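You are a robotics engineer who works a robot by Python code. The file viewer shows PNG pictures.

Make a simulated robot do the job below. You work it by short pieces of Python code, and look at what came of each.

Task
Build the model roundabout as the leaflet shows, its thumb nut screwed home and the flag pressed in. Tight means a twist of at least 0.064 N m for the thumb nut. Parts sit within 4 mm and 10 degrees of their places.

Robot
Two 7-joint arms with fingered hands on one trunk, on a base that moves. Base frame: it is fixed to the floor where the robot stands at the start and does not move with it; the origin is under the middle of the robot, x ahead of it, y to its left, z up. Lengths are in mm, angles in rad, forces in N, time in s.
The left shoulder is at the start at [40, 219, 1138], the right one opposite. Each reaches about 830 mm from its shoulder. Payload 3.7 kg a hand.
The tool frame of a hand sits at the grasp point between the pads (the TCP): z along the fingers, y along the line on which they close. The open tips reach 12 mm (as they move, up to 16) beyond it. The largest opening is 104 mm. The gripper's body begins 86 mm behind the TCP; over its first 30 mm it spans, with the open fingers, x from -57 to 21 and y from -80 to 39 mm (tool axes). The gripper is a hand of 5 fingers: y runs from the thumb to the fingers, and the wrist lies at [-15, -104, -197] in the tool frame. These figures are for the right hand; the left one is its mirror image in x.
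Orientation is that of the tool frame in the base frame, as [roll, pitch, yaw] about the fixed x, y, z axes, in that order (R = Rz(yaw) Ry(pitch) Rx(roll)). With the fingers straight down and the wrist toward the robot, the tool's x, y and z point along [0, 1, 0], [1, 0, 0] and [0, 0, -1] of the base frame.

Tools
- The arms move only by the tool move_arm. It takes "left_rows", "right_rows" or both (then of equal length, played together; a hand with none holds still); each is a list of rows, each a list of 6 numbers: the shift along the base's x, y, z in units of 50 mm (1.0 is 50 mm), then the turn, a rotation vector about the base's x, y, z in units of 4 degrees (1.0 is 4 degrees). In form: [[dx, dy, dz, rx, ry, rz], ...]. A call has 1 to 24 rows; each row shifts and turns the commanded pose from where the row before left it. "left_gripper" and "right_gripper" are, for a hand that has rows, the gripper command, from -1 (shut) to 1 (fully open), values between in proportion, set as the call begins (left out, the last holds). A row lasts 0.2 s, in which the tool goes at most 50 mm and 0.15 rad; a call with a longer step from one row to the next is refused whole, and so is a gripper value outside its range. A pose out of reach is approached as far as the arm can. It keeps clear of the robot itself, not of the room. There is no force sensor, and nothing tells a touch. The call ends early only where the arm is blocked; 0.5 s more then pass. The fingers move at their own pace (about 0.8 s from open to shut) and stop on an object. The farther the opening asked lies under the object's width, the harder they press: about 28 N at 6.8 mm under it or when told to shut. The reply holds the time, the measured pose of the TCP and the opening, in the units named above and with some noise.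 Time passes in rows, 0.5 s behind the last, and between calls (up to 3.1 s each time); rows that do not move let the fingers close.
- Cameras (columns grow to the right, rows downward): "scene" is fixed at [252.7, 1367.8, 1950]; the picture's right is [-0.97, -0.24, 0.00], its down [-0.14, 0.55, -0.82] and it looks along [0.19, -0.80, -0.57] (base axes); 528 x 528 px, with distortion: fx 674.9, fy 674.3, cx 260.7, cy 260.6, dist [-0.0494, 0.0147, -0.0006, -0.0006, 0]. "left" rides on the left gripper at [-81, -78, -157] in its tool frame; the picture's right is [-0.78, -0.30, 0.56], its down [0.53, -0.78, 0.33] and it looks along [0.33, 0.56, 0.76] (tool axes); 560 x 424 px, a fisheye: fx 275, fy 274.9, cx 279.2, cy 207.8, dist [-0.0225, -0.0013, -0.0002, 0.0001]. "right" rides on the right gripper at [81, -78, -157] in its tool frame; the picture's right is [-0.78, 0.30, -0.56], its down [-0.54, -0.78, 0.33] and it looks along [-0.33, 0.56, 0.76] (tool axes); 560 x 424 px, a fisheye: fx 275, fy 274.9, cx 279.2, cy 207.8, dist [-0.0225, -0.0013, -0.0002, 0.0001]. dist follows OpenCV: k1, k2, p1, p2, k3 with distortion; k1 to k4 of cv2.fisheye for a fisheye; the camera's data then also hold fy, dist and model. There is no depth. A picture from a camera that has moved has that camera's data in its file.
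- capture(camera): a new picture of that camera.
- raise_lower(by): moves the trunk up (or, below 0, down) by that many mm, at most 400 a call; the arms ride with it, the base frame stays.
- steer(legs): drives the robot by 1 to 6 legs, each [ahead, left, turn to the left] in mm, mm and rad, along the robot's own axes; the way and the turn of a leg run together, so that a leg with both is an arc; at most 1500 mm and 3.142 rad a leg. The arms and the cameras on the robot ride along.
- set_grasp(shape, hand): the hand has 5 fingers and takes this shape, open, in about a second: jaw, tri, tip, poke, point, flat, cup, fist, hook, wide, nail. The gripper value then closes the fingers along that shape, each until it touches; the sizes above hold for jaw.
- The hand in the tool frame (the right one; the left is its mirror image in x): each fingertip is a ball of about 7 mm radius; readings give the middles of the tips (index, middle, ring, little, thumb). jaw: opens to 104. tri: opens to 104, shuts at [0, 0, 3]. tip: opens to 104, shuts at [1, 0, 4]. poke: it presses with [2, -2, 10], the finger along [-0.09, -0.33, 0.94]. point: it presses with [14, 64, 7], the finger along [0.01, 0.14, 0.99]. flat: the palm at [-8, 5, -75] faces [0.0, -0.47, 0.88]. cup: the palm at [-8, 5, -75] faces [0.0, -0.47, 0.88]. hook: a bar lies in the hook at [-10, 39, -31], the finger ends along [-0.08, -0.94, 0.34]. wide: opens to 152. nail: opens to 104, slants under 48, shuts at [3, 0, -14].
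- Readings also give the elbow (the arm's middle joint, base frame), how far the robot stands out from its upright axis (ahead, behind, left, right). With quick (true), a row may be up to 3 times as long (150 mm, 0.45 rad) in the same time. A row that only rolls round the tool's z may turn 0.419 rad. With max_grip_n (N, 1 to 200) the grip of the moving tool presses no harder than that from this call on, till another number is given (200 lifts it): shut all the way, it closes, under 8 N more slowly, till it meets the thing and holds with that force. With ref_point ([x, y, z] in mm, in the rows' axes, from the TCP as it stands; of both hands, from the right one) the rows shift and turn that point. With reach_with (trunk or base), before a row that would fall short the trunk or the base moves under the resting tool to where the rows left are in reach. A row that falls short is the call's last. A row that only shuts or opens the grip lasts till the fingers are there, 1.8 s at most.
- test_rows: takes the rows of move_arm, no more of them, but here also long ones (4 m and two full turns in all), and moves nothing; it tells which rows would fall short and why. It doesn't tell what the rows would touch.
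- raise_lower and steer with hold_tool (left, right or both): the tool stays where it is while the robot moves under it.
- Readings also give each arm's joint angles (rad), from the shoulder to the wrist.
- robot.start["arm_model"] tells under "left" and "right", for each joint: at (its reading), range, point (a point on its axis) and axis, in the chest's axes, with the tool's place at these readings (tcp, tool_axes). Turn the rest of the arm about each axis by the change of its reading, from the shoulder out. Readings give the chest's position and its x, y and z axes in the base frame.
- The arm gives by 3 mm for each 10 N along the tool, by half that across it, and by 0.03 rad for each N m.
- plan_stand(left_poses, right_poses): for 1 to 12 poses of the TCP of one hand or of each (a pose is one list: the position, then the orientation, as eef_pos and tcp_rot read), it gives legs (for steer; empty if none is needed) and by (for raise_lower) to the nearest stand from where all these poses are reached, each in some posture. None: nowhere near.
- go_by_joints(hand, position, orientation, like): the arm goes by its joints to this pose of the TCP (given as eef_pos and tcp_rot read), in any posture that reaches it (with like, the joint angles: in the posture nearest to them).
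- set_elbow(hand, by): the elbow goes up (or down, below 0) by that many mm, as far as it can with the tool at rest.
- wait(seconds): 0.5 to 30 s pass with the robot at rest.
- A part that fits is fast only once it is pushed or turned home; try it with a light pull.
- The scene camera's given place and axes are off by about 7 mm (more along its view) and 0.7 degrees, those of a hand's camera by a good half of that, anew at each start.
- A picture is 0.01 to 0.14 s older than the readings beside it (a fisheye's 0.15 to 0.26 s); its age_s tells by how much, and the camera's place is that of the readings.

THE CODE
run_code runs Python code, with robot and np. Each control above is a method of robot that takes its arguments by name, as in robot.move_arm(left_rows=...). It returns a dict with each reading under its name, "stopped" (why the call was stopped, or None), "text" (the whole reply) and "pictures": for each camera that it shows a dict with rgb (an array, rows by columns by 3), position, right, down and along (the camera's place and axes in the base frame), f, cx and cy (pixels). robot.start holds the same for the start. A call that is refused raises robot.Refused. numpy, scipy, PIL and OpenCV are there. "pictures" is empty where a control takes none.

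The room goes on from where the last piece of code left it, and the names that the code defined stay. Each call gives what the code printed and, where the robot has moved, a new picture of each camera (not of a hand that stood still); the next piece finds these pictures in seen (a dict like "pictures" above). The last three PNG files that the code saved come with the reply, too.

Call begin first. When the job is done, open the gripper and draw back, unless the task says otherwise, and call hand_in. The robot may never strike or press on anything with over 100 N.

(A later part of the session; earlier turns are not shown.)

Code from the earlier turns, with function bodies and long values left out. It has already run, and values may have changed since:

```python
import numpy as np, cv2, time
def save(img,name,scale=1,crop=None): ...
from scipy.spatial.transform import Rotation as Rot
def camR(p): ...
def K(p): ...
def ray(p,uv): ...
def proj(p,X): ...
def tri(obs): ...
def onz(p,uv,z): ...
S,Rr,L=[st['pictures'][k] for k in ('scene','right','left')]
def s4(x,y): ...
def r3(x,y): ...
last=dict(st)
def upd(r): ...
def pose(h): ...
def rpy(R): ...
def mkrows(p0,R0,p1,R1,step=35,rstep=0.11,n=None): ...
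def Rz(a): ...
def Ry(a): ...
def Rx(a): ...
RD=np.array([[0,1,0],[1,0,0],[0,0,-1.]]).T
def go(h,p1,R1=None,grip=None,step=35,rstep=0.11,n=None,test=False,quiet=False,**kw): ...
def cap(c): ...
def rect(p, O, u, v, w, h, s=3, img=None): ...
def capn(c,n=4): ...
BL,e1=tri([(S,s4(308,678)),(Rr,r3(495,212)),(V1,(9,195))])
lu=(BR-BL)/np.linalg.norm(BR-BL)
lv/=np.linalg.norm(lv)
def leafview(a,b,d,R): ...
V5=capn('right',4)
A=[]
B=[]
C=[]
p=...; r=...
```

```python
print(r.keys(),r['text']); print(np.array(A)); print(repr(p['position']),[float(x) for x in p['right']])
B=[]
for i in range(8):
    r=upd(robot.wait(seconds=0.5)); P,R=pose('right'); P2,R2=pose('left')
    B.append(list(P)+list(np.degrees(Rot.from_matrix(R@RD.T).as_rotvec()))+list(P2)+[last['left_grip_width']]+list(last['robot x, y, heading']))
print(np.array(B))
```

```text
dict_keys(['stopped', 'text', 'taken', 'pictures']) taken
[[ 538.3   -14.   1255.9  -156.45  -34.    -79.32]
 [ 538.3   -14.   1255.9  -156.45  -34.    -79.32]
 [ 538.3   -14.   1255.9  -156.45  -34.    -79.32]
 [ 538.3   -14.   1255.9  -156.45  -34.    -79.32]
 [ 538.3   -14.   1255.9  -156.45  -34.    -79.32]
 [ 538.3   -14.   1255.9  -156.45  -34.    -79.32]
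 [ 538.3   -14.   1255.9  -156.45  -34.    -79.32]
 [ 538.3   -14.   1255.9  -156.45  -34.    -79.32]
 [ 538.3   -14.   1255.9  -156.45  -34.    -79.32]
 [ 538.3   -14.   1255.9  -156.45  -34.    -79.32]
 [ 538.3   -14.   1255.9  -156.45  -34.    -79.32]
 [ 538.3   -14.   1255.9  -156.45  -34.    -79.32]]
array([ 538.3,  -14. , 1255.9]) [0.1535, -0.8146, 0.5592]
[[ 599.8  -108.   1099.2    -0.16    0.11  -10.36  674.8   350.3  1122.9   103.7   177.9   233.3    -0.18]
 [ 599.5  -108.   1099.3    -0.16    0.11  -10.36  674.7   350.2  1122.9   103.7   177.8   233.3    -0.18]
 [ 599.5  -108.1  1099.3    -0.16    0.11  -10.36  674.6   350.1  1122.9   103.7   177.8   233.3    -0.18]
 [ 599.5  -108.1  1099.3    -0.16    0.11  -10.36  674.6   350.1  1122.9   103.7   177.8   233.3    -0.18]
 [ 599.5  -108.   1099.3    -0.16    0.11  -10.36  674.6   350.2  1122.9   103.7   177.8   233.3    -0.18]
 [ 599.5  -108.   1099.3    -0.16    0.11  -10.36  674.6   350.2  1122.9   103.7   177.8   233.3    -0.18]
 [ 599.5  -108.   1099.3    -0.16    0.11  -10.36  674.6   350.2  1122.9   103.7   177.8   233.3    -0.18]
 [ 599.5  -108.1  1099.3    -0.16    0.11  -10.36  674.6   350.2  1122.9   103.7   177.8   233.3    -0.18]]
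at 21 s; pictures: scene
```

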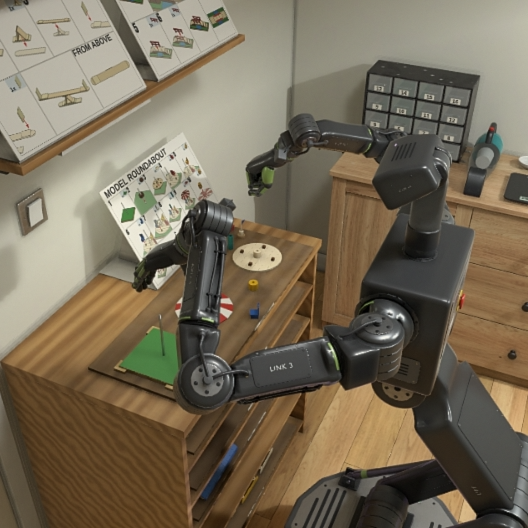

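```python
YS=-10.9
ef=Rz(YS)@np.array([1,0,0.]); el=Rz(YS)@np.array([0,1,0.]); ez=np.array([0,0,1.])
def W(f,l,z): return f*ef+l*el+z*ez
def FL(P): P=np.array(P); return np.stack([P@ef,P@el,P@ez],-1)
def Rh(yaw=0,pitch=0,roll=0): return Rz(YS+yaw)@Ry(pitch)@Rx(roll)@RD
def snap(c,n=3,wait=True):
    if wait: upd(robot.wait(seconds=0.5))
    p=capn(c,n)
    if c!='scene':
        p['tcp'],p['Rt']=pose(c); p['q']=np.array(last[c+'_joint angles'])
    p['name']=c; p['t']=last['time']
    return p
CR=[]
plan=[(640,60,1060,0,0,0),(700,100,1030,-25,-10,0),(700,190,1040,-25,-25,0),(720,130,1060,10,-25,0),(720,230,1080,35,-10,0),(650,120,1040,35,-15,-15),(620,-40,1020,10,-15,15),(680,-110,1020,-20,-5,0),(600,-90,1000,-40,-10,-15),(600,-20,1060,-10,-35,0)]
for f,l,z,y,p_,ro in plan:
    rr=robot.test_rows(right_rows=mkrows(*pose('right'),W(f,l,z),Rh(y,p_,ro),n=8))
    if 'every row is in reach' not in rr['text']: print('skip',f,l,z,rr['text'][:200]); continue
    go('right',W(f,l,z),Rh(y,p_,ro)); p=snap('right'); CR.append(p)
    print('   cam in tool',p['Rt'].T@(p['position']-p['tcp']),np.degrees(Rot.from_matrix(p['Rt'].T@camR(p)).as_rotvec()))
def mosaic(ps,name,cols=3,s=1):
    ims=[p['rgb'] if isinstance(p,dict) else p for p in ps]
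    h=max(i.shape[0] for i in ims); w=max(i.shape[1] for i in ims)
    rows=(len(ims)+cols-1)//cols; M=np.zeros((rows*h,cols*w,3),np.uint8)
    for k,i in enumerate(ims): M[k//cols*h:k//cols*h+i.shape[0],k%cols*w:k%cols*w+i.shape[1]]=i
    save(M,name,s)
mosaic(CR,'a.png')
```

```text
right at [ 641.6  -60.8 1060.7] err [1.8 1.3 0.7] rot err deg [-0.01 -0.03  0.14] w 0.1
   cam in tool [  79.91  -76.71 -157.44] [-38.91  38.54 143.69]
right at [ 705.9  -35.7 1027.9] err [-0.38 -1.53 -2.1 ] rot err deg [ 0.04 -0.04 -0.18] w 0.1
   cam in tool [  80.6   -76.58 -157.01] [-38.75  38.53 143.56]
right at [ 725.1   54.9 1042.4] err [1.8  0.69 2.4 ] rot err deg [-0.29  0.19 -0.07] w 0.1
   cam in tool [  80.37  -76.22 -156.93] [-38.68  38.37 143.61]
right at [ 732.   -10.4 1057.1] err [ 0.41 -1.91 -2.9 ] rot err deg [ 0.4  -0.08 -0.06] w 0.1
   cam in tool [  79.23  -77.28 -157.93] [-38.6   38.45 143.69]
right at [ 748.4   87.9 1080.3] err [-2.1 -1.8  0.3] rot err deg [-0.28  0.06  0.09] w 0.1
   cam in tool [  79.13  -79.39 -156.78] [-38.62  38.56 143.75]
right at [ 661.3   -4.4 1039.9] err [ 0.34  0.68 -0.1 ] rot err deg [ 0.49 -0.06  0.1 ] w 0.1
   cam in tool [  80.51  -76.4  -156.59] [-38.75  38.39 143.62]
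right at [ 601.2 -156.9 1017.9] err [-0.05 -0.38 -2.1 ] rot err deg [-0.28  0.15  0.08] w 0.1
   cam in tool [  82.44  -77.52 -159.84] [-38.73  38.56 143.69]
right at [ 646.6 -237.  1020.7] err [-0.33 -0.4   0.7 ] rot err deg [-0.2  -0.1  -0.09] w 0.1
   cam in tool [  81.46  -77.34 -158.19] [-38.64  38.46 143.62]
right at [ 573.  -203.1 1001.1] err [ 0.84 -1.27  1.1 ] rot err deg [ 0.08 -0.21 -0.15] w 0.1
   cam in tool [  80.34  -76.96 -157.41] [-38.39  38.54 143.59]
right at [ 582.5 -132.9 1057.3] err [-2.89  0.2  -2.7 ] rot err deg [-0.35  0.21  0.11] w 0.1
   cam in tool [  81.47  -75.58 -157.9 ] [-38.42  38.63 143.58]
at 43 s; pictures: scene, right, a.png
```

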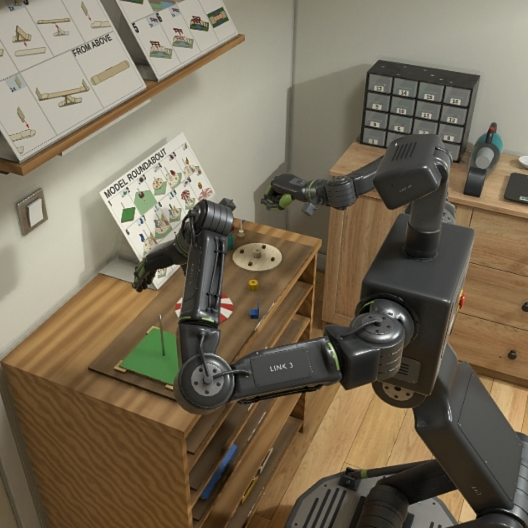

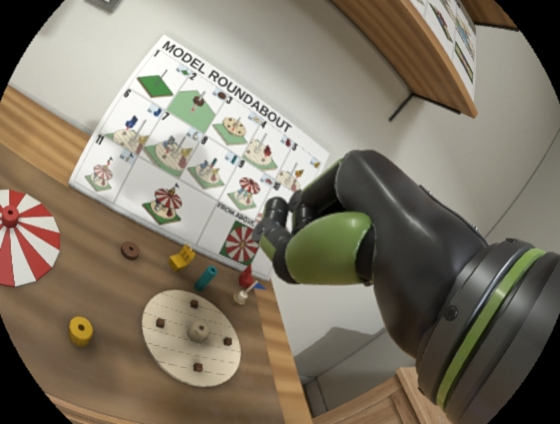

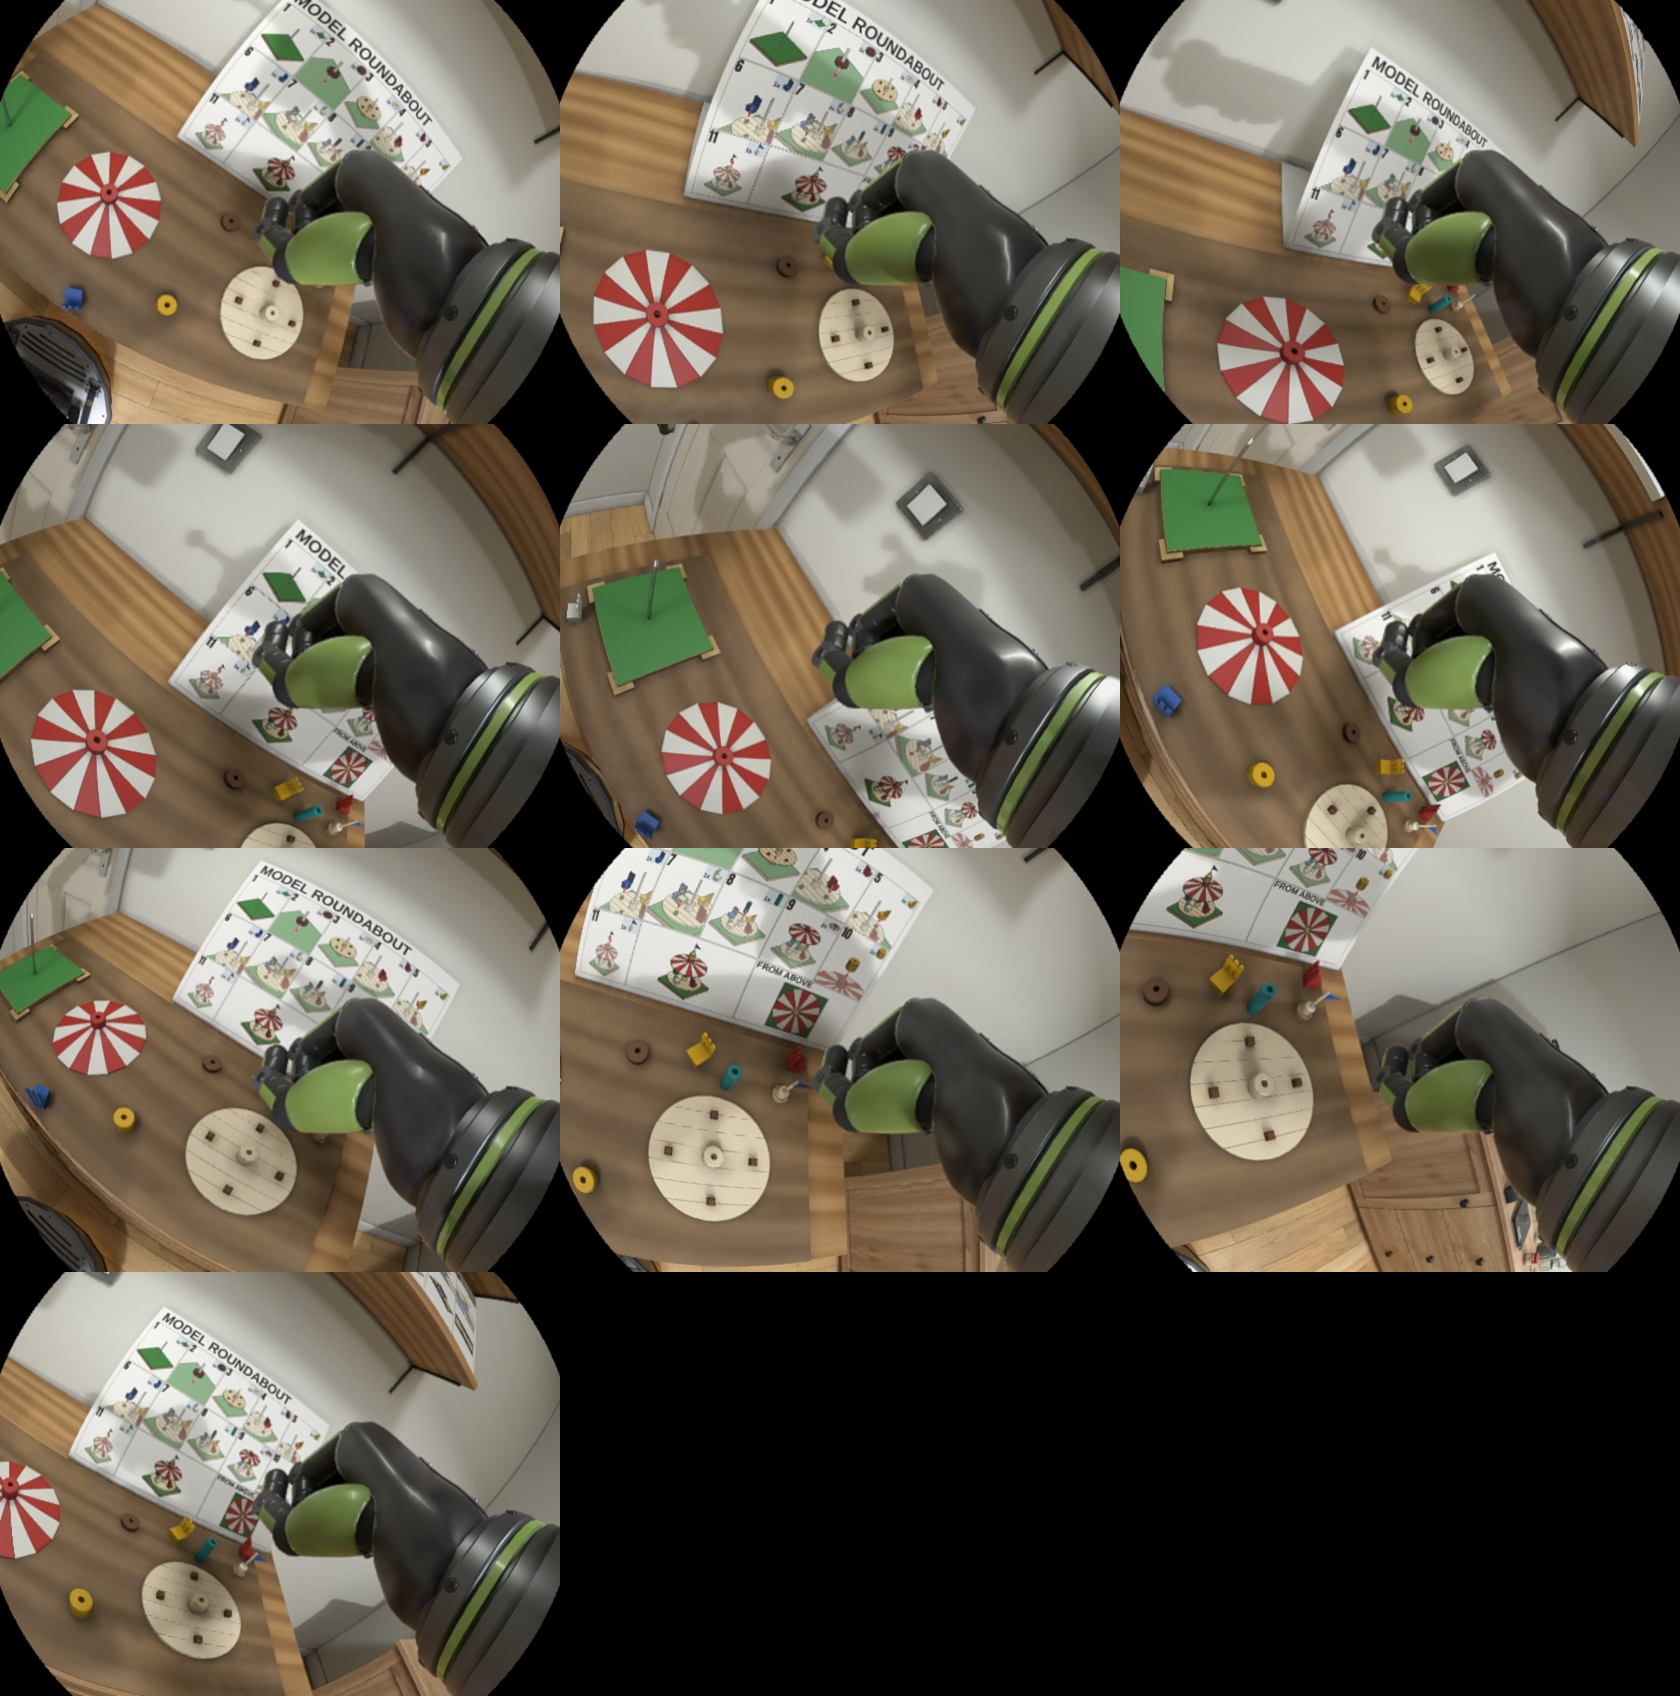

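```python
go('right',W(560,-80,1100),Rh(0,0,0))
upd(robot.set_grasp(shape='fist',hand='left'))
CL=[]
plan=[(640,430,1070,0,0,0),(700,330,1070,-10,-10,0),(720,250,1060,-30,-15,0),(660,200,1040,-45,-20,0),(640,240,1040,10,-10,15),(700,330,1080,-50,-25,-10),(620,330,1050,-20,-25,15),(720,520,1060,10,0,0),(680,540,1040,-30,-5,-15),(600,470,1050,25,-15,0),(580,500,1040,-10,-30,0)]
for f,l,z,y,p_,ro in plan:
    rr=robot.test_rows(left_rows=mkrows(*pose('left'),W(f,l,z),Rh(y,p_,ro),n=10))
    if 'every row is in reach' not in rr['text']: print('skip',f,l,z,rr['text'][:200]); continue
    go('left',W(f,l,z),Rh(y,p_,ro)); p=snap('left'); CL.append(p)
    print('   cam in tool',p['Rt'].T@(p['position']-p['tcp']),np.degrees(Rot.from_matrix(p['Rt'].T@camR(p)).as_rotvec()))
mosaic(CL,'a.png')
```

```text
right at [ 535.7 -183.7 1102. ] err [0.93 0.75 2.  ] rot err deg [ 0.39 -0.11 -0.2 ] w 0.1
left at [ 708.   302.7 1072.5] err [-1.76  1.48  2.5 ] rot err deg [-0.33  0.1   0.03] w 0.0
   cam in tool [ -83.51  -78.01 -154.86] [ -38.67  -38.59 -143.49]
left at [ 750.4  191.9 1066.1] err [ 0.63  0.22 -3.9 ] rot err deg [ 0.25 -0.16  0.17] w 0.0
   cam in tool [ -82.87  -78.82 -158.6 ] [ -38.77  -38.33 -143.48]
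left at [ 752.5  108.5 1063.3] err [-1.78 -0.84  3.3 ] rot err deg [-0.15 -0.    0.  ] w 0.0
   cam in tool [ -81.38  -77.35 -156.08] [ -38.38  -38.57 -143.53]
left at [ 688.5   72.9 1039.1] err [ 2.59  1.31 -0.9 ] rot err deg [ 0.23  0.22 -0.24] w 0.0
   cam in tool [ -83.73  -79.12 -155.37] [ -38.54  -38.42 -143.64]
left at [ 673.4  113.8 1038.7] err [-0.44 -0.85 -1.3 ] rot err deg [ 0.03 -0.5   0.06] w 0.0
   cam in tool [ -83.08  -80.17 -156.81] [ -38.81  -38.4  -143.55]
left at [ 747.3  191.7 1081.2] err [-2.47  0.02  1.2 ] rot err deg [0.01 0.07 0.08] w 0.0
   cam in tool [ -81.7   -77.34 -156.58] [ -38.59  -38.51 -143.6 ]
left at [ 670.4  209.8 1052.3] err [-0.82  2.99  2.3 ] rot err deg [ 0.33 -0.14 -0.36] w 0.0
   cam in tool [ -83.55  -76.67 -156.56] [ -38.46  -38.42 -143.6 ]
left at [ 806.2  375.4 1059.4] err [ 0.86  0.93 -0.6 ] rot err deg [-0.06 -0.03  0.4 ] w 0.0
   cam in tool [ -82.04  -78.39 -155.73] [ -38.27  -38.5  -143.63]
left at [ 769.3  399.5 1039.4] err [-0.54 -2.17 -0.6 ] rot err deg [-0.18 -0.01 -0.06] w 0.0
   cam in tool [ -82.37  -77.49 -156.22] [ -38.45  -38.34 -143.68]
left at [ 681.   347.  1049.8] err [ 2.95 -1.06 -0.2 ] rot err deg [-0.24 -0.23  0.18] w 0.0
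   cam in tool [ -82.17  -78.69 -156.93] [ -38.65  -38.46 -143.62]
left at [ 661.9  383.1 1042.4] err [-2.18  1.8   2.4 ] rot err deg [ 0.6  -0.04 -0.06] w 0.0
   cam in tool [ -82.52  -77.83 -155.81] [ -38.68  -38.46 -143.53]
at 74 s; pictures: scene, right, left, a.png
```

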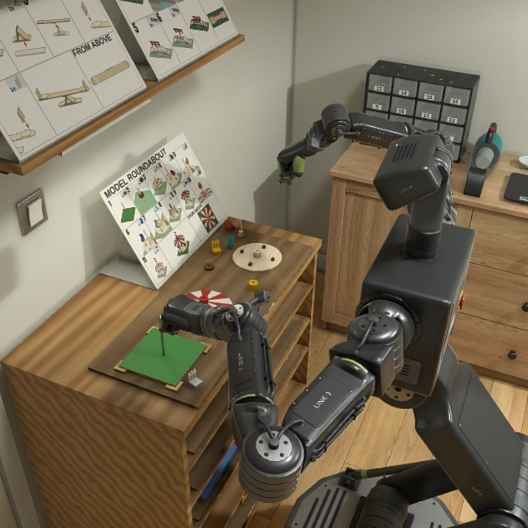

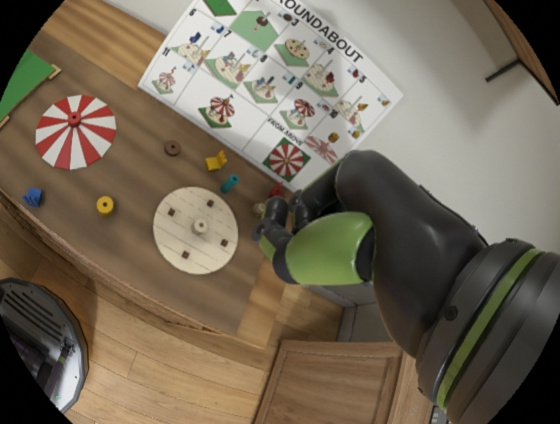

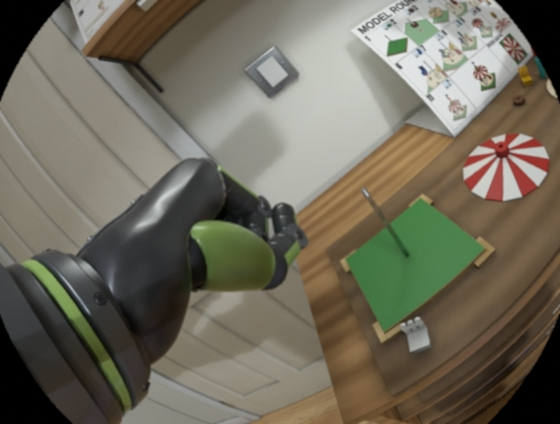

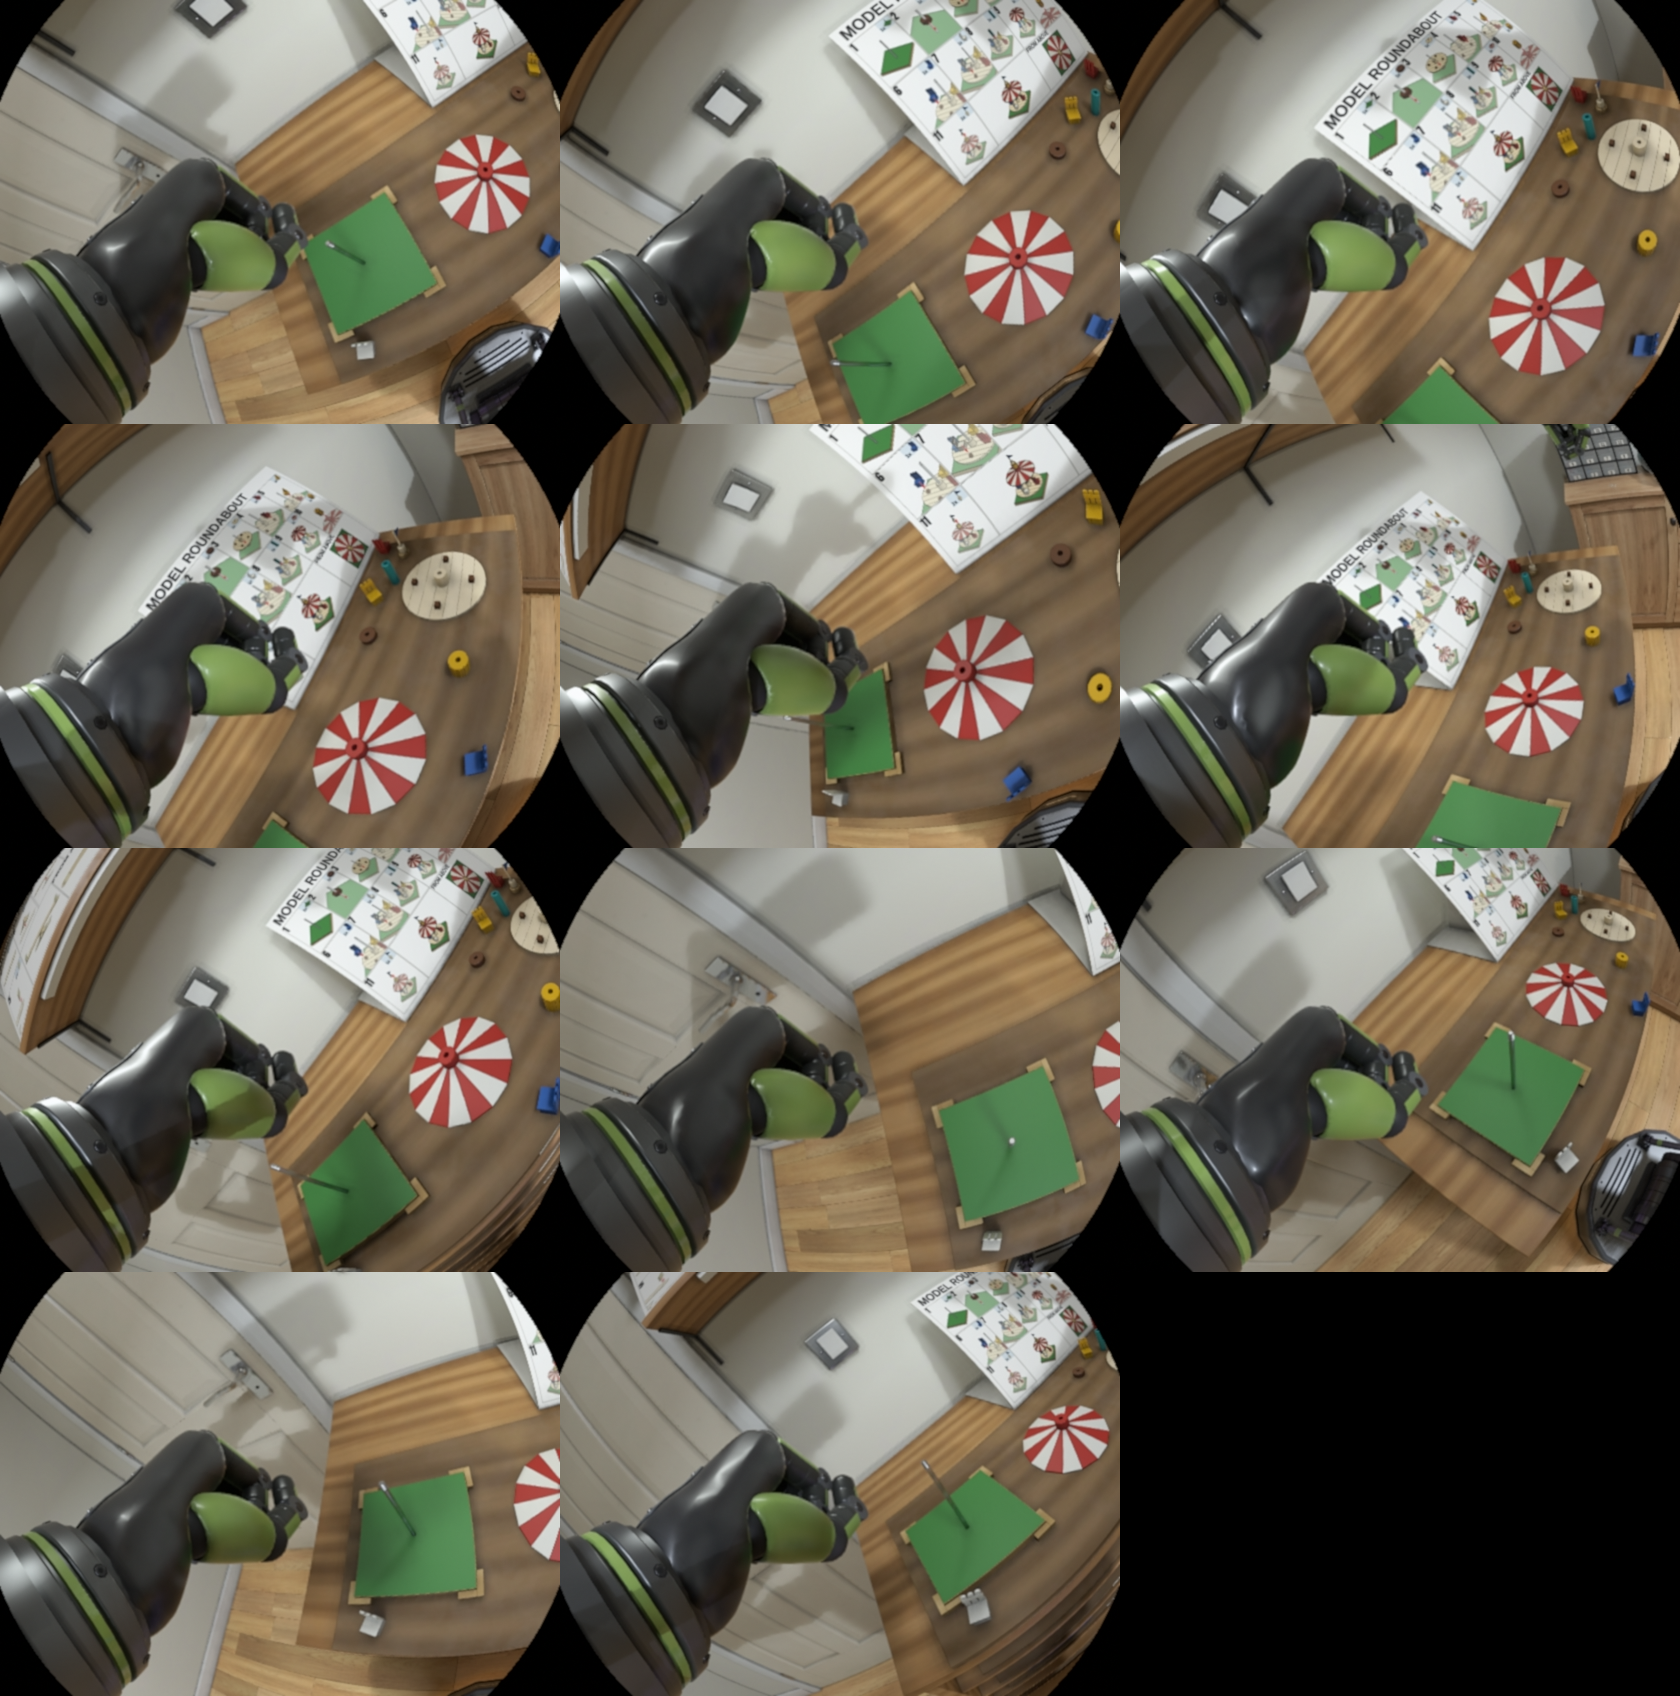

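```python
def handmask(ps):
    A=np.array([p['rgb'].astype(float) for p in ps])
    m=np.zeros(A.shape[1:3],np.uint8)
    return m
MASK={}
m=np.zeros((424,560),np.uint8); cv2.circle(m,(279,208),283,255,-1)
mr=m.copy(); cv2.fillPoly(mr,[np.array([(246,235),(262,192),(300,180),(340,146),(385,146),(490,232),(560,245),(560,424),(420,424),(405,360),(365,292),(275,292)])],0)
ml=m.copy(); cv2.fillPoly(ml,[np.array([(314,240),(298,198),(260,188),(220,152),(175,152),(70,240),(0,255),(0,424),(140,424),(158,365),(195,298),(285,298)])],0)
MASK={'right':mr,'left':ml}
MOUNT={'right':np.zeros(6),'left':np.zeros(6)}  # t (cam frame), rotvec(cam frame)
def cor(p,m=None):
    if 'raw' in p: p=p['raw']
    m=MOUNT[p['name']] if m is None else m
    q=dict(p); R=camR(p); U,_,Vt=np.linalg.svd(R); R=U@Vt
    q['position']=p['position']+R@m[:3]; M=R@Rot.from_rotvec(m[3:6]).as_matrix(); q['right'],q['down'],q['along']=M.T; q['raw']=p
    return q
def gray(p):
    if 'g' not in p: p['g']=cv2.cvtColor(p['rgb'],cv2.COLOR_RGB2GRAY).astype(np.float32)
    return p['g']
def patch(p,X,u,v,half,s):
    n=int(round(half*s)); a=np.arange(-n,n+1)/s; xs,ys=np.meshgrid(a,a)
    P=X+xs[...,None]*u+ys[...,None]*v
    uv=proj(p,P.reshape(-1,3)).reshape(*xs.shape,2).astype(np.float32)
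    ok=cv2.remap(MASK[p['name']],uv[...,0],uv[...,1],cv2.INTER_NEAREST)
    return cv2.remap(p['rgb'].astype(np.float32),uv[...,0],uv[...,1],cv2.INTER_CUBIC),ok.min()>0
def match(ref,p,X,u,v,half,search,s=1.5):
    T,ok=patch(ref,X,u,v,half,s)
    _,ok2=patch(p,X,u,v,half+2,0.5)
    if not(ok and ok2): return None
    I,_=patch(p,X,u,v,half+search,s)
    c=cv2.matchTemplate(I,T,cv2.TM_CCOEFF_NORMED); y,x=np.unravel_index(c.argmax(),c.shape)
    if x in(0,c.shape[1]-1) or y in(0,c.shape[0]-1): return None
    dx=.5*(c[y,x-1]-c[y,x+1])/(c[y,x-1]-2*c[y,x]+c[y,x+1]); dy=.5*(c[y-1,x]-c[y+1,x])/(c[y-1,x]-2*c[y,x]+c[y+1,x])
    o=(np.array([x+dx,y+dy])-(c.shape[0]-1)/2)/s
    return proj(p,X+o[0]*u+o[1]*v)[0],c[y,x]
ALL=CR+CL
LM=[]
ref=cor(CR[6]); im=rect(ref,BL+300*lv,lu,-lv,420,300,1.5)
pts=cv2.goodFeaturesToTrack(cv2.cvtColor(im,cv2.COLOR_RGB2GRAY),90,0.03,26,blockSize=15)[:,0]/1.5
for a,b in pts:
    if 16<a<404 and 16<b<284: LM.append(dict(X=BL+300*lv+a*lu-b*lv,u=lu,v=-lv,half=14,kind='leaf'))
print(len(LM))
save(np.hstack([rect(cor(CR[4]),W(820,570,860),-el,-ef,460,320,1.5),rect(cor(CL[0]),W(820,570,860),-el,-ef,460,320,1.5)]),'a.png')
```

```text
67
at 74 s; pictures: a.png
```

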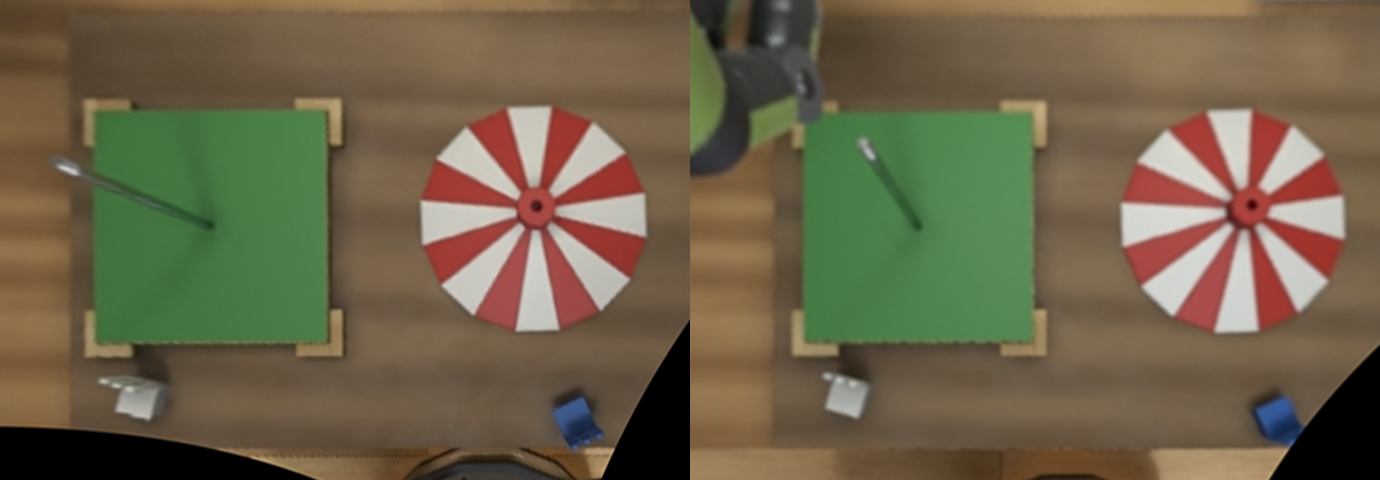

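```python
def o2w(x,y,z,f0=820,l0=570,s=1.5,zr=860,p=None):
    P=W(f0-y/s,l0-x/s,zr)
    if p is None: return P
    d=P-p['position']; return p['position']+d*(z-p['position'][2])/d[2]
p4=cor(CR[4])
for (x,y) in [(95,112),(326,111),(327,342),(96,343)]:
    LM.append(dict(X=o2w(x,y,870,p=p4),u=-el,v=-ef,half=8,kind='plate',ref=(4 if x>200 else 17)))
cx,cy=534,218
for k in range(16):
    a=np.radians(k*22.5+9.3); LM.append(dict(X=o2w(cx+113*np.cos(a),cy+113*np.sin(a),861,p=p4),u=-el,v=-ef,half=9,kind='roof',ref=1))
def collect(search):
    OBS=[]
    cs=[cor(p) for p in ALL]
    for j,lm in enumerate(LM):
        ri=lm.get('ref',6)
        if not patch(cs[ri],lm['X'],lm['u'],lm['v'],lm['half'],1)[1]: continue
        o=[]
        for i,p in enumerate(cs):
            if i==ri: o.append((i,j,proj(p,lm['X'])[0])); continue
            d=p['position']-lm['X']; n=np.cross(lm['u'],lm['v']); ci=abs(d@n)/np.linalg.norm(d)
            if np.linalg.norm(d)/ci>900: continue
            m=match(cs[ri],p,lm['X'],lm['u'],lm['v'],lm['half'],search)
            if m and m[1]>0.82: o.append((i,j,m[0]))
        if len(o)>=4: OBS+=o
    return OBS
from scipy.sparse import lil_matrix
def BA(OBS,percam=False,sig=(0.7,0.002)):
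    ii=np.array([o[0] for o in OBS]); jj=np.array([o[1] for o in OBS]); uv=np.array([o[2] for o in OBS])
    nL=len(LM); nC=len(ALL)
    x0=np.r_[MOUNT['right'],MOUNT['left'],np.array([l['X'] for l in LM]).ravel(),np.zeros(6*nC if percam else 0)]
    def fun(x):
        X=x[12:12+3*nL].reshape(-1,3); res=np.zeros((len(OBS),2)); D=x[12+3*nL:].reshape(-1,6)
        for i,p in enumerate(ALL):
            s=ii==i
            if not s.any(): continue
            m=x[:6] if p['name']=='right' else x[6:12]
            if percam: m=m+D[i]
            res[s]=proj(cor(p,m),X[jj[s]])-uv[s]
        return np.r_[res.ravel(),(X.ravel()-x0[12:12+3*nL])*1e-3,(D/np.repeat(sig,3)).ravel()*0.2]
    Sp=lil_matrix((len(fun(x0)),len(x0)),dtype=int)
    for k,(i,j,_) in enumerate(OBS):
        Sp[2*k:2*k+2,(0 if ALL[i]['name']=='right' else 6)+np.arange(6)]=1; Sp[2*k:2*k+2,12+3*j:15+3*j]=1
        if percam: Sp[2*k:2*k+2,12+3*nL+6*i:18+3*nL+6*i]=1
    for k in range(len(x0)-12): Sp[2*len(OBS)+k,12+k]=1
    from scipy.optimize._numdiff import approx_derivative
    x=x0.copy()
    for it in range(8):
        r=fun(x); J=approx_derivative(fun,x,method='2-point',abs_step=1e-5,sparsity=Sp).toarray()
        w=np.ones(len(r)); e=np.repeat(np.linalg.norm(r[:2*len(OBS)].reshape(-1,2),axis=1),2); w[:2*len(OBS)]=1/(1+(e/(2. if it<3 else .6))**2)
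        H=J.T@(J*w[:,None]); x=x-np.linalg.solve(H,J.T@(w*r))
    r=fun(x); e=np.linalg.norm(r[:2*len(OBS)].reshape(-1,2),axis=1)
    sd=np.sqrt(np.diag(np.linalg.inv(H)))*0.25
    print('n',len(OBS),'median err',np.median(e).round(3),'per cam',np.array([np.median(e[ii==i]) if (ii==i).any() else -1 for i in range(nC)]))
    for k,h in ((0,'right'),(6,'left')): print(h,x[k:k+3],np.degrees(x[k+3:k+6]),'sd',sd[k:k+3],np.degrees(sd[k+3:k+6]))
    return x
t0=time.time()
for search in (12,5,3):
    OBS=collect(search); x=BA(OBS)
    MOUNT['right']=x[:6].copy(); MOUNT['left']=x[6:12].copy()
    for j,l in enumerate(LM): l['X']=x[12+3*j:15+3*j].copy()
print(time.time()-t0)
print(FL([l['X'] for l in LM if l['kind']!='leaf']))
```

```text
n 614 median err 0.338 per cam [0.27 0.34 0.63 0.29 0.8  0.53 0.4  0.32 1.05 0.21 0.25 0.63 0.39 1.05 0.22 0.26 0.17 0.52 0.48 0.19 0.3 ]
right [-0.02  1.89  1.49] [-0.63  0.04  0.12] sd [0.15 0.19 0.1 ] [0.02 0.02 0.01]
left [-1.19 -0.59 -0.96] [-0.03 -0.27  0.22] sd [0.23 0.22 0.14] [0.03 0.03 0.02]
n 844 median err 0.312 per cam [0.27 0.38 0.47 0.26 0.95 0.71 0.43 0.29 1.17 0.24 0.14 0.58 0.3  0.88 0.29 0.21 0.2  0.52 0.36 0.19 0.15]
right [0.07 1.7  1.29] [-0.67  0.03  0.12] sd [0.14 0.19 0.09] [0.02 0.02 0.01]
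left [-0.95  0.83 -0.69] [ 0.11 -0.25  0.14] sd [0.17 0.17 0.11] [0.02 0.02 0.01]
n 827 median err 0.306 per cam [0.25 0.4  0.51 0.29 0.95 0.7  0.4  0.29 1.18 0.23 0.14 0.58 0.29 0.86 0.3  0.21 0.2  0.49 0.34 0.22 0.16]
right [0.04 1.68 1.29] [-0.67  0.03  0.12] sd [0.14 0.19 0.09] [0.02 0.02 0.01]
left [-0.88  0.85 -0.69] [ 0.11 -0.25  0.14] sd [0.17 0.17 0.11] [0.02 0.02 0.01]
16.565632820129395
[[742.06 504.21 868.32]
 [742.87 347.84 868.37]
 [592.28 346.94 868.66]
 [590.83 503.95 868.41]
 [659.33 141.94 863.8 ]
 [632.5  151.87 864.44]
 [610.54 172.21 863.47]
 [598.21 197.45 863.82]
 [597.79 227.17 862.61]
 [610.52 253.8  862.68]
 [630.59 275.07 861.  ]
 [657.27 287.2  861.  ]
 [684.9  288.73 863.11]
 [711.41 278.12 862.85]
 [732.48 257.01 863.68]
 [742.94 231.23 863.82]
 [742.57 202.16 864.85]
 [732.86 176.87 864.81]
 [713.11 154.91 864.69]
 [688.65 143.51 863.94]]
at 74 s; pictures: none, as the robot has not moved
```

```python
x=BA(OBS,percam=True,sig=(1.0,0.003))
D=x[12+3*len(LM):].reshape(-1,6)
RC={h:Rot.from_matrix([p['Rt'].T@camR(cor(p,np.zeros(6))) for p in ALL if p['name']==h]).mean().as_matrix() for h in('right','left')}
PC={h:np.mean([p['Rt'].T@(p['position']-p['tcp']) for p in ALL if p['name']==h],0) for h in('right','left')}
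print(PC)
for p,d in zip(ALL,D):
    h=p['name']; R=camR(p)
    dp=p['tcp']+p['Rt']@PC[h]-p['position']; dr=Rot.from_matrix(p['Rt']@RC[h]@R.T).as_rotvec()
    print(h[0],'BA',R@d[:3],np.degrees(R@d[3:]),'| tcp-based',dp,np.degrees(dr))
```

```text
n 827 median err 0.082 per cam [0.08 0.09 0.11 0.15 0.12 0.23 0.07 0.05 0.13 0.06 0.09 0.06 0.06 0.09 0.11 0.1  0.07 0.13 0.14 0.11 0.09]
right [0.48 3.72 0.34] [-0.37  0.09  0.2 ] sd [1.27 1.21 1.16] [0.14 0.14 0.12]
left [-0.7   0.52 -1.18] [ 0.17 -0.31  0.18] sd [1.43 1.12 1.15] [0.14 0.13 0.12]
{'right': array([  80.55,  -77.  , -157.6 ]), 'left': array([ -82.63,  -78.17, -156.32])}
r BA [-0.78 -0.98  0.34] [0.12 0.06 0.09] | tcp-based [-0.17  0.67  0.16] [0.14 0.06 0.14]
r BA [0.93 0.49 0.13] [ 0.    0.04 -0.07] | tcp-based [-0.45  0.26  0.51] [ 0.1  -0.02 -0.01]
r BA [0.67 0.1  0.87] [-0.03  0.05 -0.09] | tcp-based [-0.7   0.72  0.28] [-0.   -0.11  0.01]
r BA [ 0.3  -0.09  0.01] [0.01 0.03 0.  ] | tcp-based [ 0.42  1.31 -0.17] [-0.05 -0.05  0.  ]
r BA [ 0.62  0.38 -0.24] [0.06 0.01 0.08] | tcp-based [1.44 2.2  1.22] [-0.1  -0.    0.07]
r BA [-1.25  0.55 -0.33] [-0.01 -0.08 -0.02] | tcp-based [-0.88 -0.08  0.78] [ 0.09 -0.01  0.06]
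r BA [ 0.58 -0.61 -1.23] [0.06 0.03 0.07] | tcp-based [ 1.16 -1.28 -2.42] [-0.    0.04  0.09]
r BA [-0.31 -0.13  0.28] [-0.07 -0.05 -0.04] | tcp-based [-0.13 -0.99 -0.55] [-0.01 -0.04 -0.02]
r BA [-0.05  0.22  0.14] [-0.01  0.    0.04] | tcp-based [0.16 0.2  0.13] [-0.13  0.06 -0.15]
r BA [-0.47  0.01 -0.36] [-0.02 -0.03 -0.09] | tcp-based [-1.26 -0.51 -1.05] [-0.02  0.05 -0.2 ]
l BA [-0.48  0.46  0.26] [-0.04  0.03  0.01] | tcp-based [0.01 0.91 1.46] [-0.04  0.13  0.03]
l BA [ 0.1  -0.14 -0.94] [-0.08  0.08  0.02] | tcp-based [ 1.05 -0.13 -2.13] [-0.19  0.02 -0.02]
l BA [-0.2  -0.15  0.42] [0.07 0.05 0.07] | tcp-based [-1.46 -0.38  0.02] [ 0.09 -0.02  0.14]
l BA [0.51 0.49 0.8 ] [ 0.   -0.09  0.  ] | tcp-based [1.23 0.14 1.22] [-0.   -0.05 -0.03]
l BA [0.1  0.54 0.56] [ 0.02  0.02 -0.08] | tcp-based [2.04 0.53 0.01] [-0.16  0.03 -0.09]
l BA [-0.4   0.31 -0.19] [-0.05  0.02 -0.01] | tcp-based [-1.19  0.15 -0.42] [ 0.04 -0.   -0.03]
l BA [-0.1  -0.18  0.48] [-0.09  0.05  0.1 ] | tcp-based [-0.67  1.53 -0.62] [ 0.02 -0.07  0.04]
l BA [-0.02 -0.11  0.38] [ 0.08 -0.01 -0.04] | tcp-based [ 0.21 -0.59  0.59] [ 0.22 -0.04  0.07]
l BA [-0.26 -0.65 -0.61] [-0.01 -0.14 -0.01] | tcp-based [-0.67  0.29  0.1 ] [-0.01 -0.14 -0.01]
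l BA [ 0.37 -0.13 -0.61] [ 0.    0.04 -0.07] | tcp-based [ 0.76 -0.29 -0.45] [-0.02  0.02 -0.07]
l BA [ 0.15 -0.37 -0.19] [-0.04 -0.    0.  ] | tcp-based [-0.55  0.09  0.28] [-0.06  0.05 -0.04]
at 74 s; pictures: none, as the robot has not moved
```

```python
def fuse(p):
    # blend camera's given pose with the one from the TCP reading
    if 'fused' in p or 'tcp' not in p: return p
    h=p['name']; R=camR(cor(p,np.zeros(6))); 
    dp=p['tcp']+p['Rt']@PC[h]-p['position']; dr=Rot.from_matrix(p['Rt']@RC[h]@R.T).as_rotvec()
    q=dict(p); q['position']=p['position']+0.33*dp; M=Rot.from_rotvec(0.33*dr).as_matrix()@R; q['right'],q['down'],q['along']=M.T; q['fused']=True; q['orig']=p
    return q
ALL=[fuse(p) for p in CR+CL]
x=BA(OBS,percam=True,sig=(0.45*2.5,0.001*2.5))
MOUNT['right']=x[:6].copy(); MOUNT['left']=x[6:12].copy()
for j,l in enumerate(LM): l['X']=x[12+3*j:15+3*j].copy()
D=x[12+3*len(LM):].reshape(-1,6)
CA=[cor(p,MOUNT[p['name']]+d) for p,d in zip(ALL,D)]
print(D.std(0)[:3],np.degrees(D.std(0)[3:]))
print(FL([l['X'] for l in LM if l['kind']!='leaf']).T)
def vcam(p,X,size,px=400,up=None):
    # virtual pinhole looking at X, 'size' mm across at X
    d=np.array(X,float)-p['position']; dist=np.linalg.norm(d); a=d/dist
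    if up is None: up=ez if abs(a[2])<0.93 else ef
    r=np.cross(a,up); r/=np.linalg.norm(r); dn=np.cross(a,r)
    q=dict(position=p['position'],right=r,down=dn,along=a,f=px*dist/size,fy=px*dist/size,cx=(px-1)/2,cy=(px-1)/2,model='radial',dist=np.zeros(5),name=p.get('name'))
    q['rgb']=rect(p,np.array(X,float)-(r+dn)*size/2*(px-1)/px,r,dn,size+1e-6,size+1e-6,px/size)
    return q
def draw(q,P,col=(255,0,255),closed=False,dots=False):
    uv=proj(q,P); im=q.setdefault('ov',q['rgb'].copy())
    if dots:
        for u in uv: cv2.circle(im,tuple(int(round(c*16)) for c in u),24,col,-1,cv2.LINE_AA,4)
    else: cv2.polylines(im,[np.round(uv*16).astype(np.int32)],closed,col,1,cv2.LINE_AA,4)
def circ(C,r,n=48,R=None):
    a=np.linspace(0,2*np.pi,n,endpoint=False); P=np.c_[r*np.cos(a),r*np.sin(a),0*a]
    return np.array(C)+(P if R is None else P@R.T)
def ov(q): return q.get('ov',q['rgb'])
parts=dict(washer=(749,-91,862),nut=(606,-30,870),sleeve=(719,-202,880),flag=(705,-271,885),yellow=(753,-168,875),red=(750,-301,875))
ims=[]
for n,X in parts.items():
    for i in (7,8,6,13): ims.append(vcam(CA[i],X,80,300))
mosaic(ims,'a.png',4)
```

```text
n 827 median err 0.082 per cam [0.08 0.09 0.11 0.14 0.12 0.23 0.07 0.05 0.12 0.06 0.09 0.06 0.06 0.09 0.11 0.1  0.07 0.13 0.14 0.11 0.09]
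right [0.11 3.81 0.16] [-0.32  0.09  0.21] sd [1.4  1.32 1.25] [0.13 0.13 0.12]
left [-0.76  1.   -1.36] [ 0.17 -0.37  0.17] sd [1.56 1.22 1.25] [0.13 0.12 0.11]
[0.46 0.46 0.37] [0.04 0.05 0.04]
[[742.33 742.44 592.2  590.93 659.25 632.33 610.36 598.02 597.69 610.38 630.59 657.27 684.67 711.16 732.2  742.75 742.48 732.76 713.14 688.54]
 [504.81 348.23 347.19 504.18 141.82 151.69 172.23 197.67 227.63 254.3  275.07 287.2  289.01 278.46 257.4  231.59 202.45 177.08 155.06 143.55]
 [868.64 869.22 868.89 869.39 863.57 863.76 863.44 863.74 863.27 863.64 861.   861.   863.36 863.23 864.12 864.11 864.96 865.07 864.55 863.99]]
at 74 s; pictures: a.png
```

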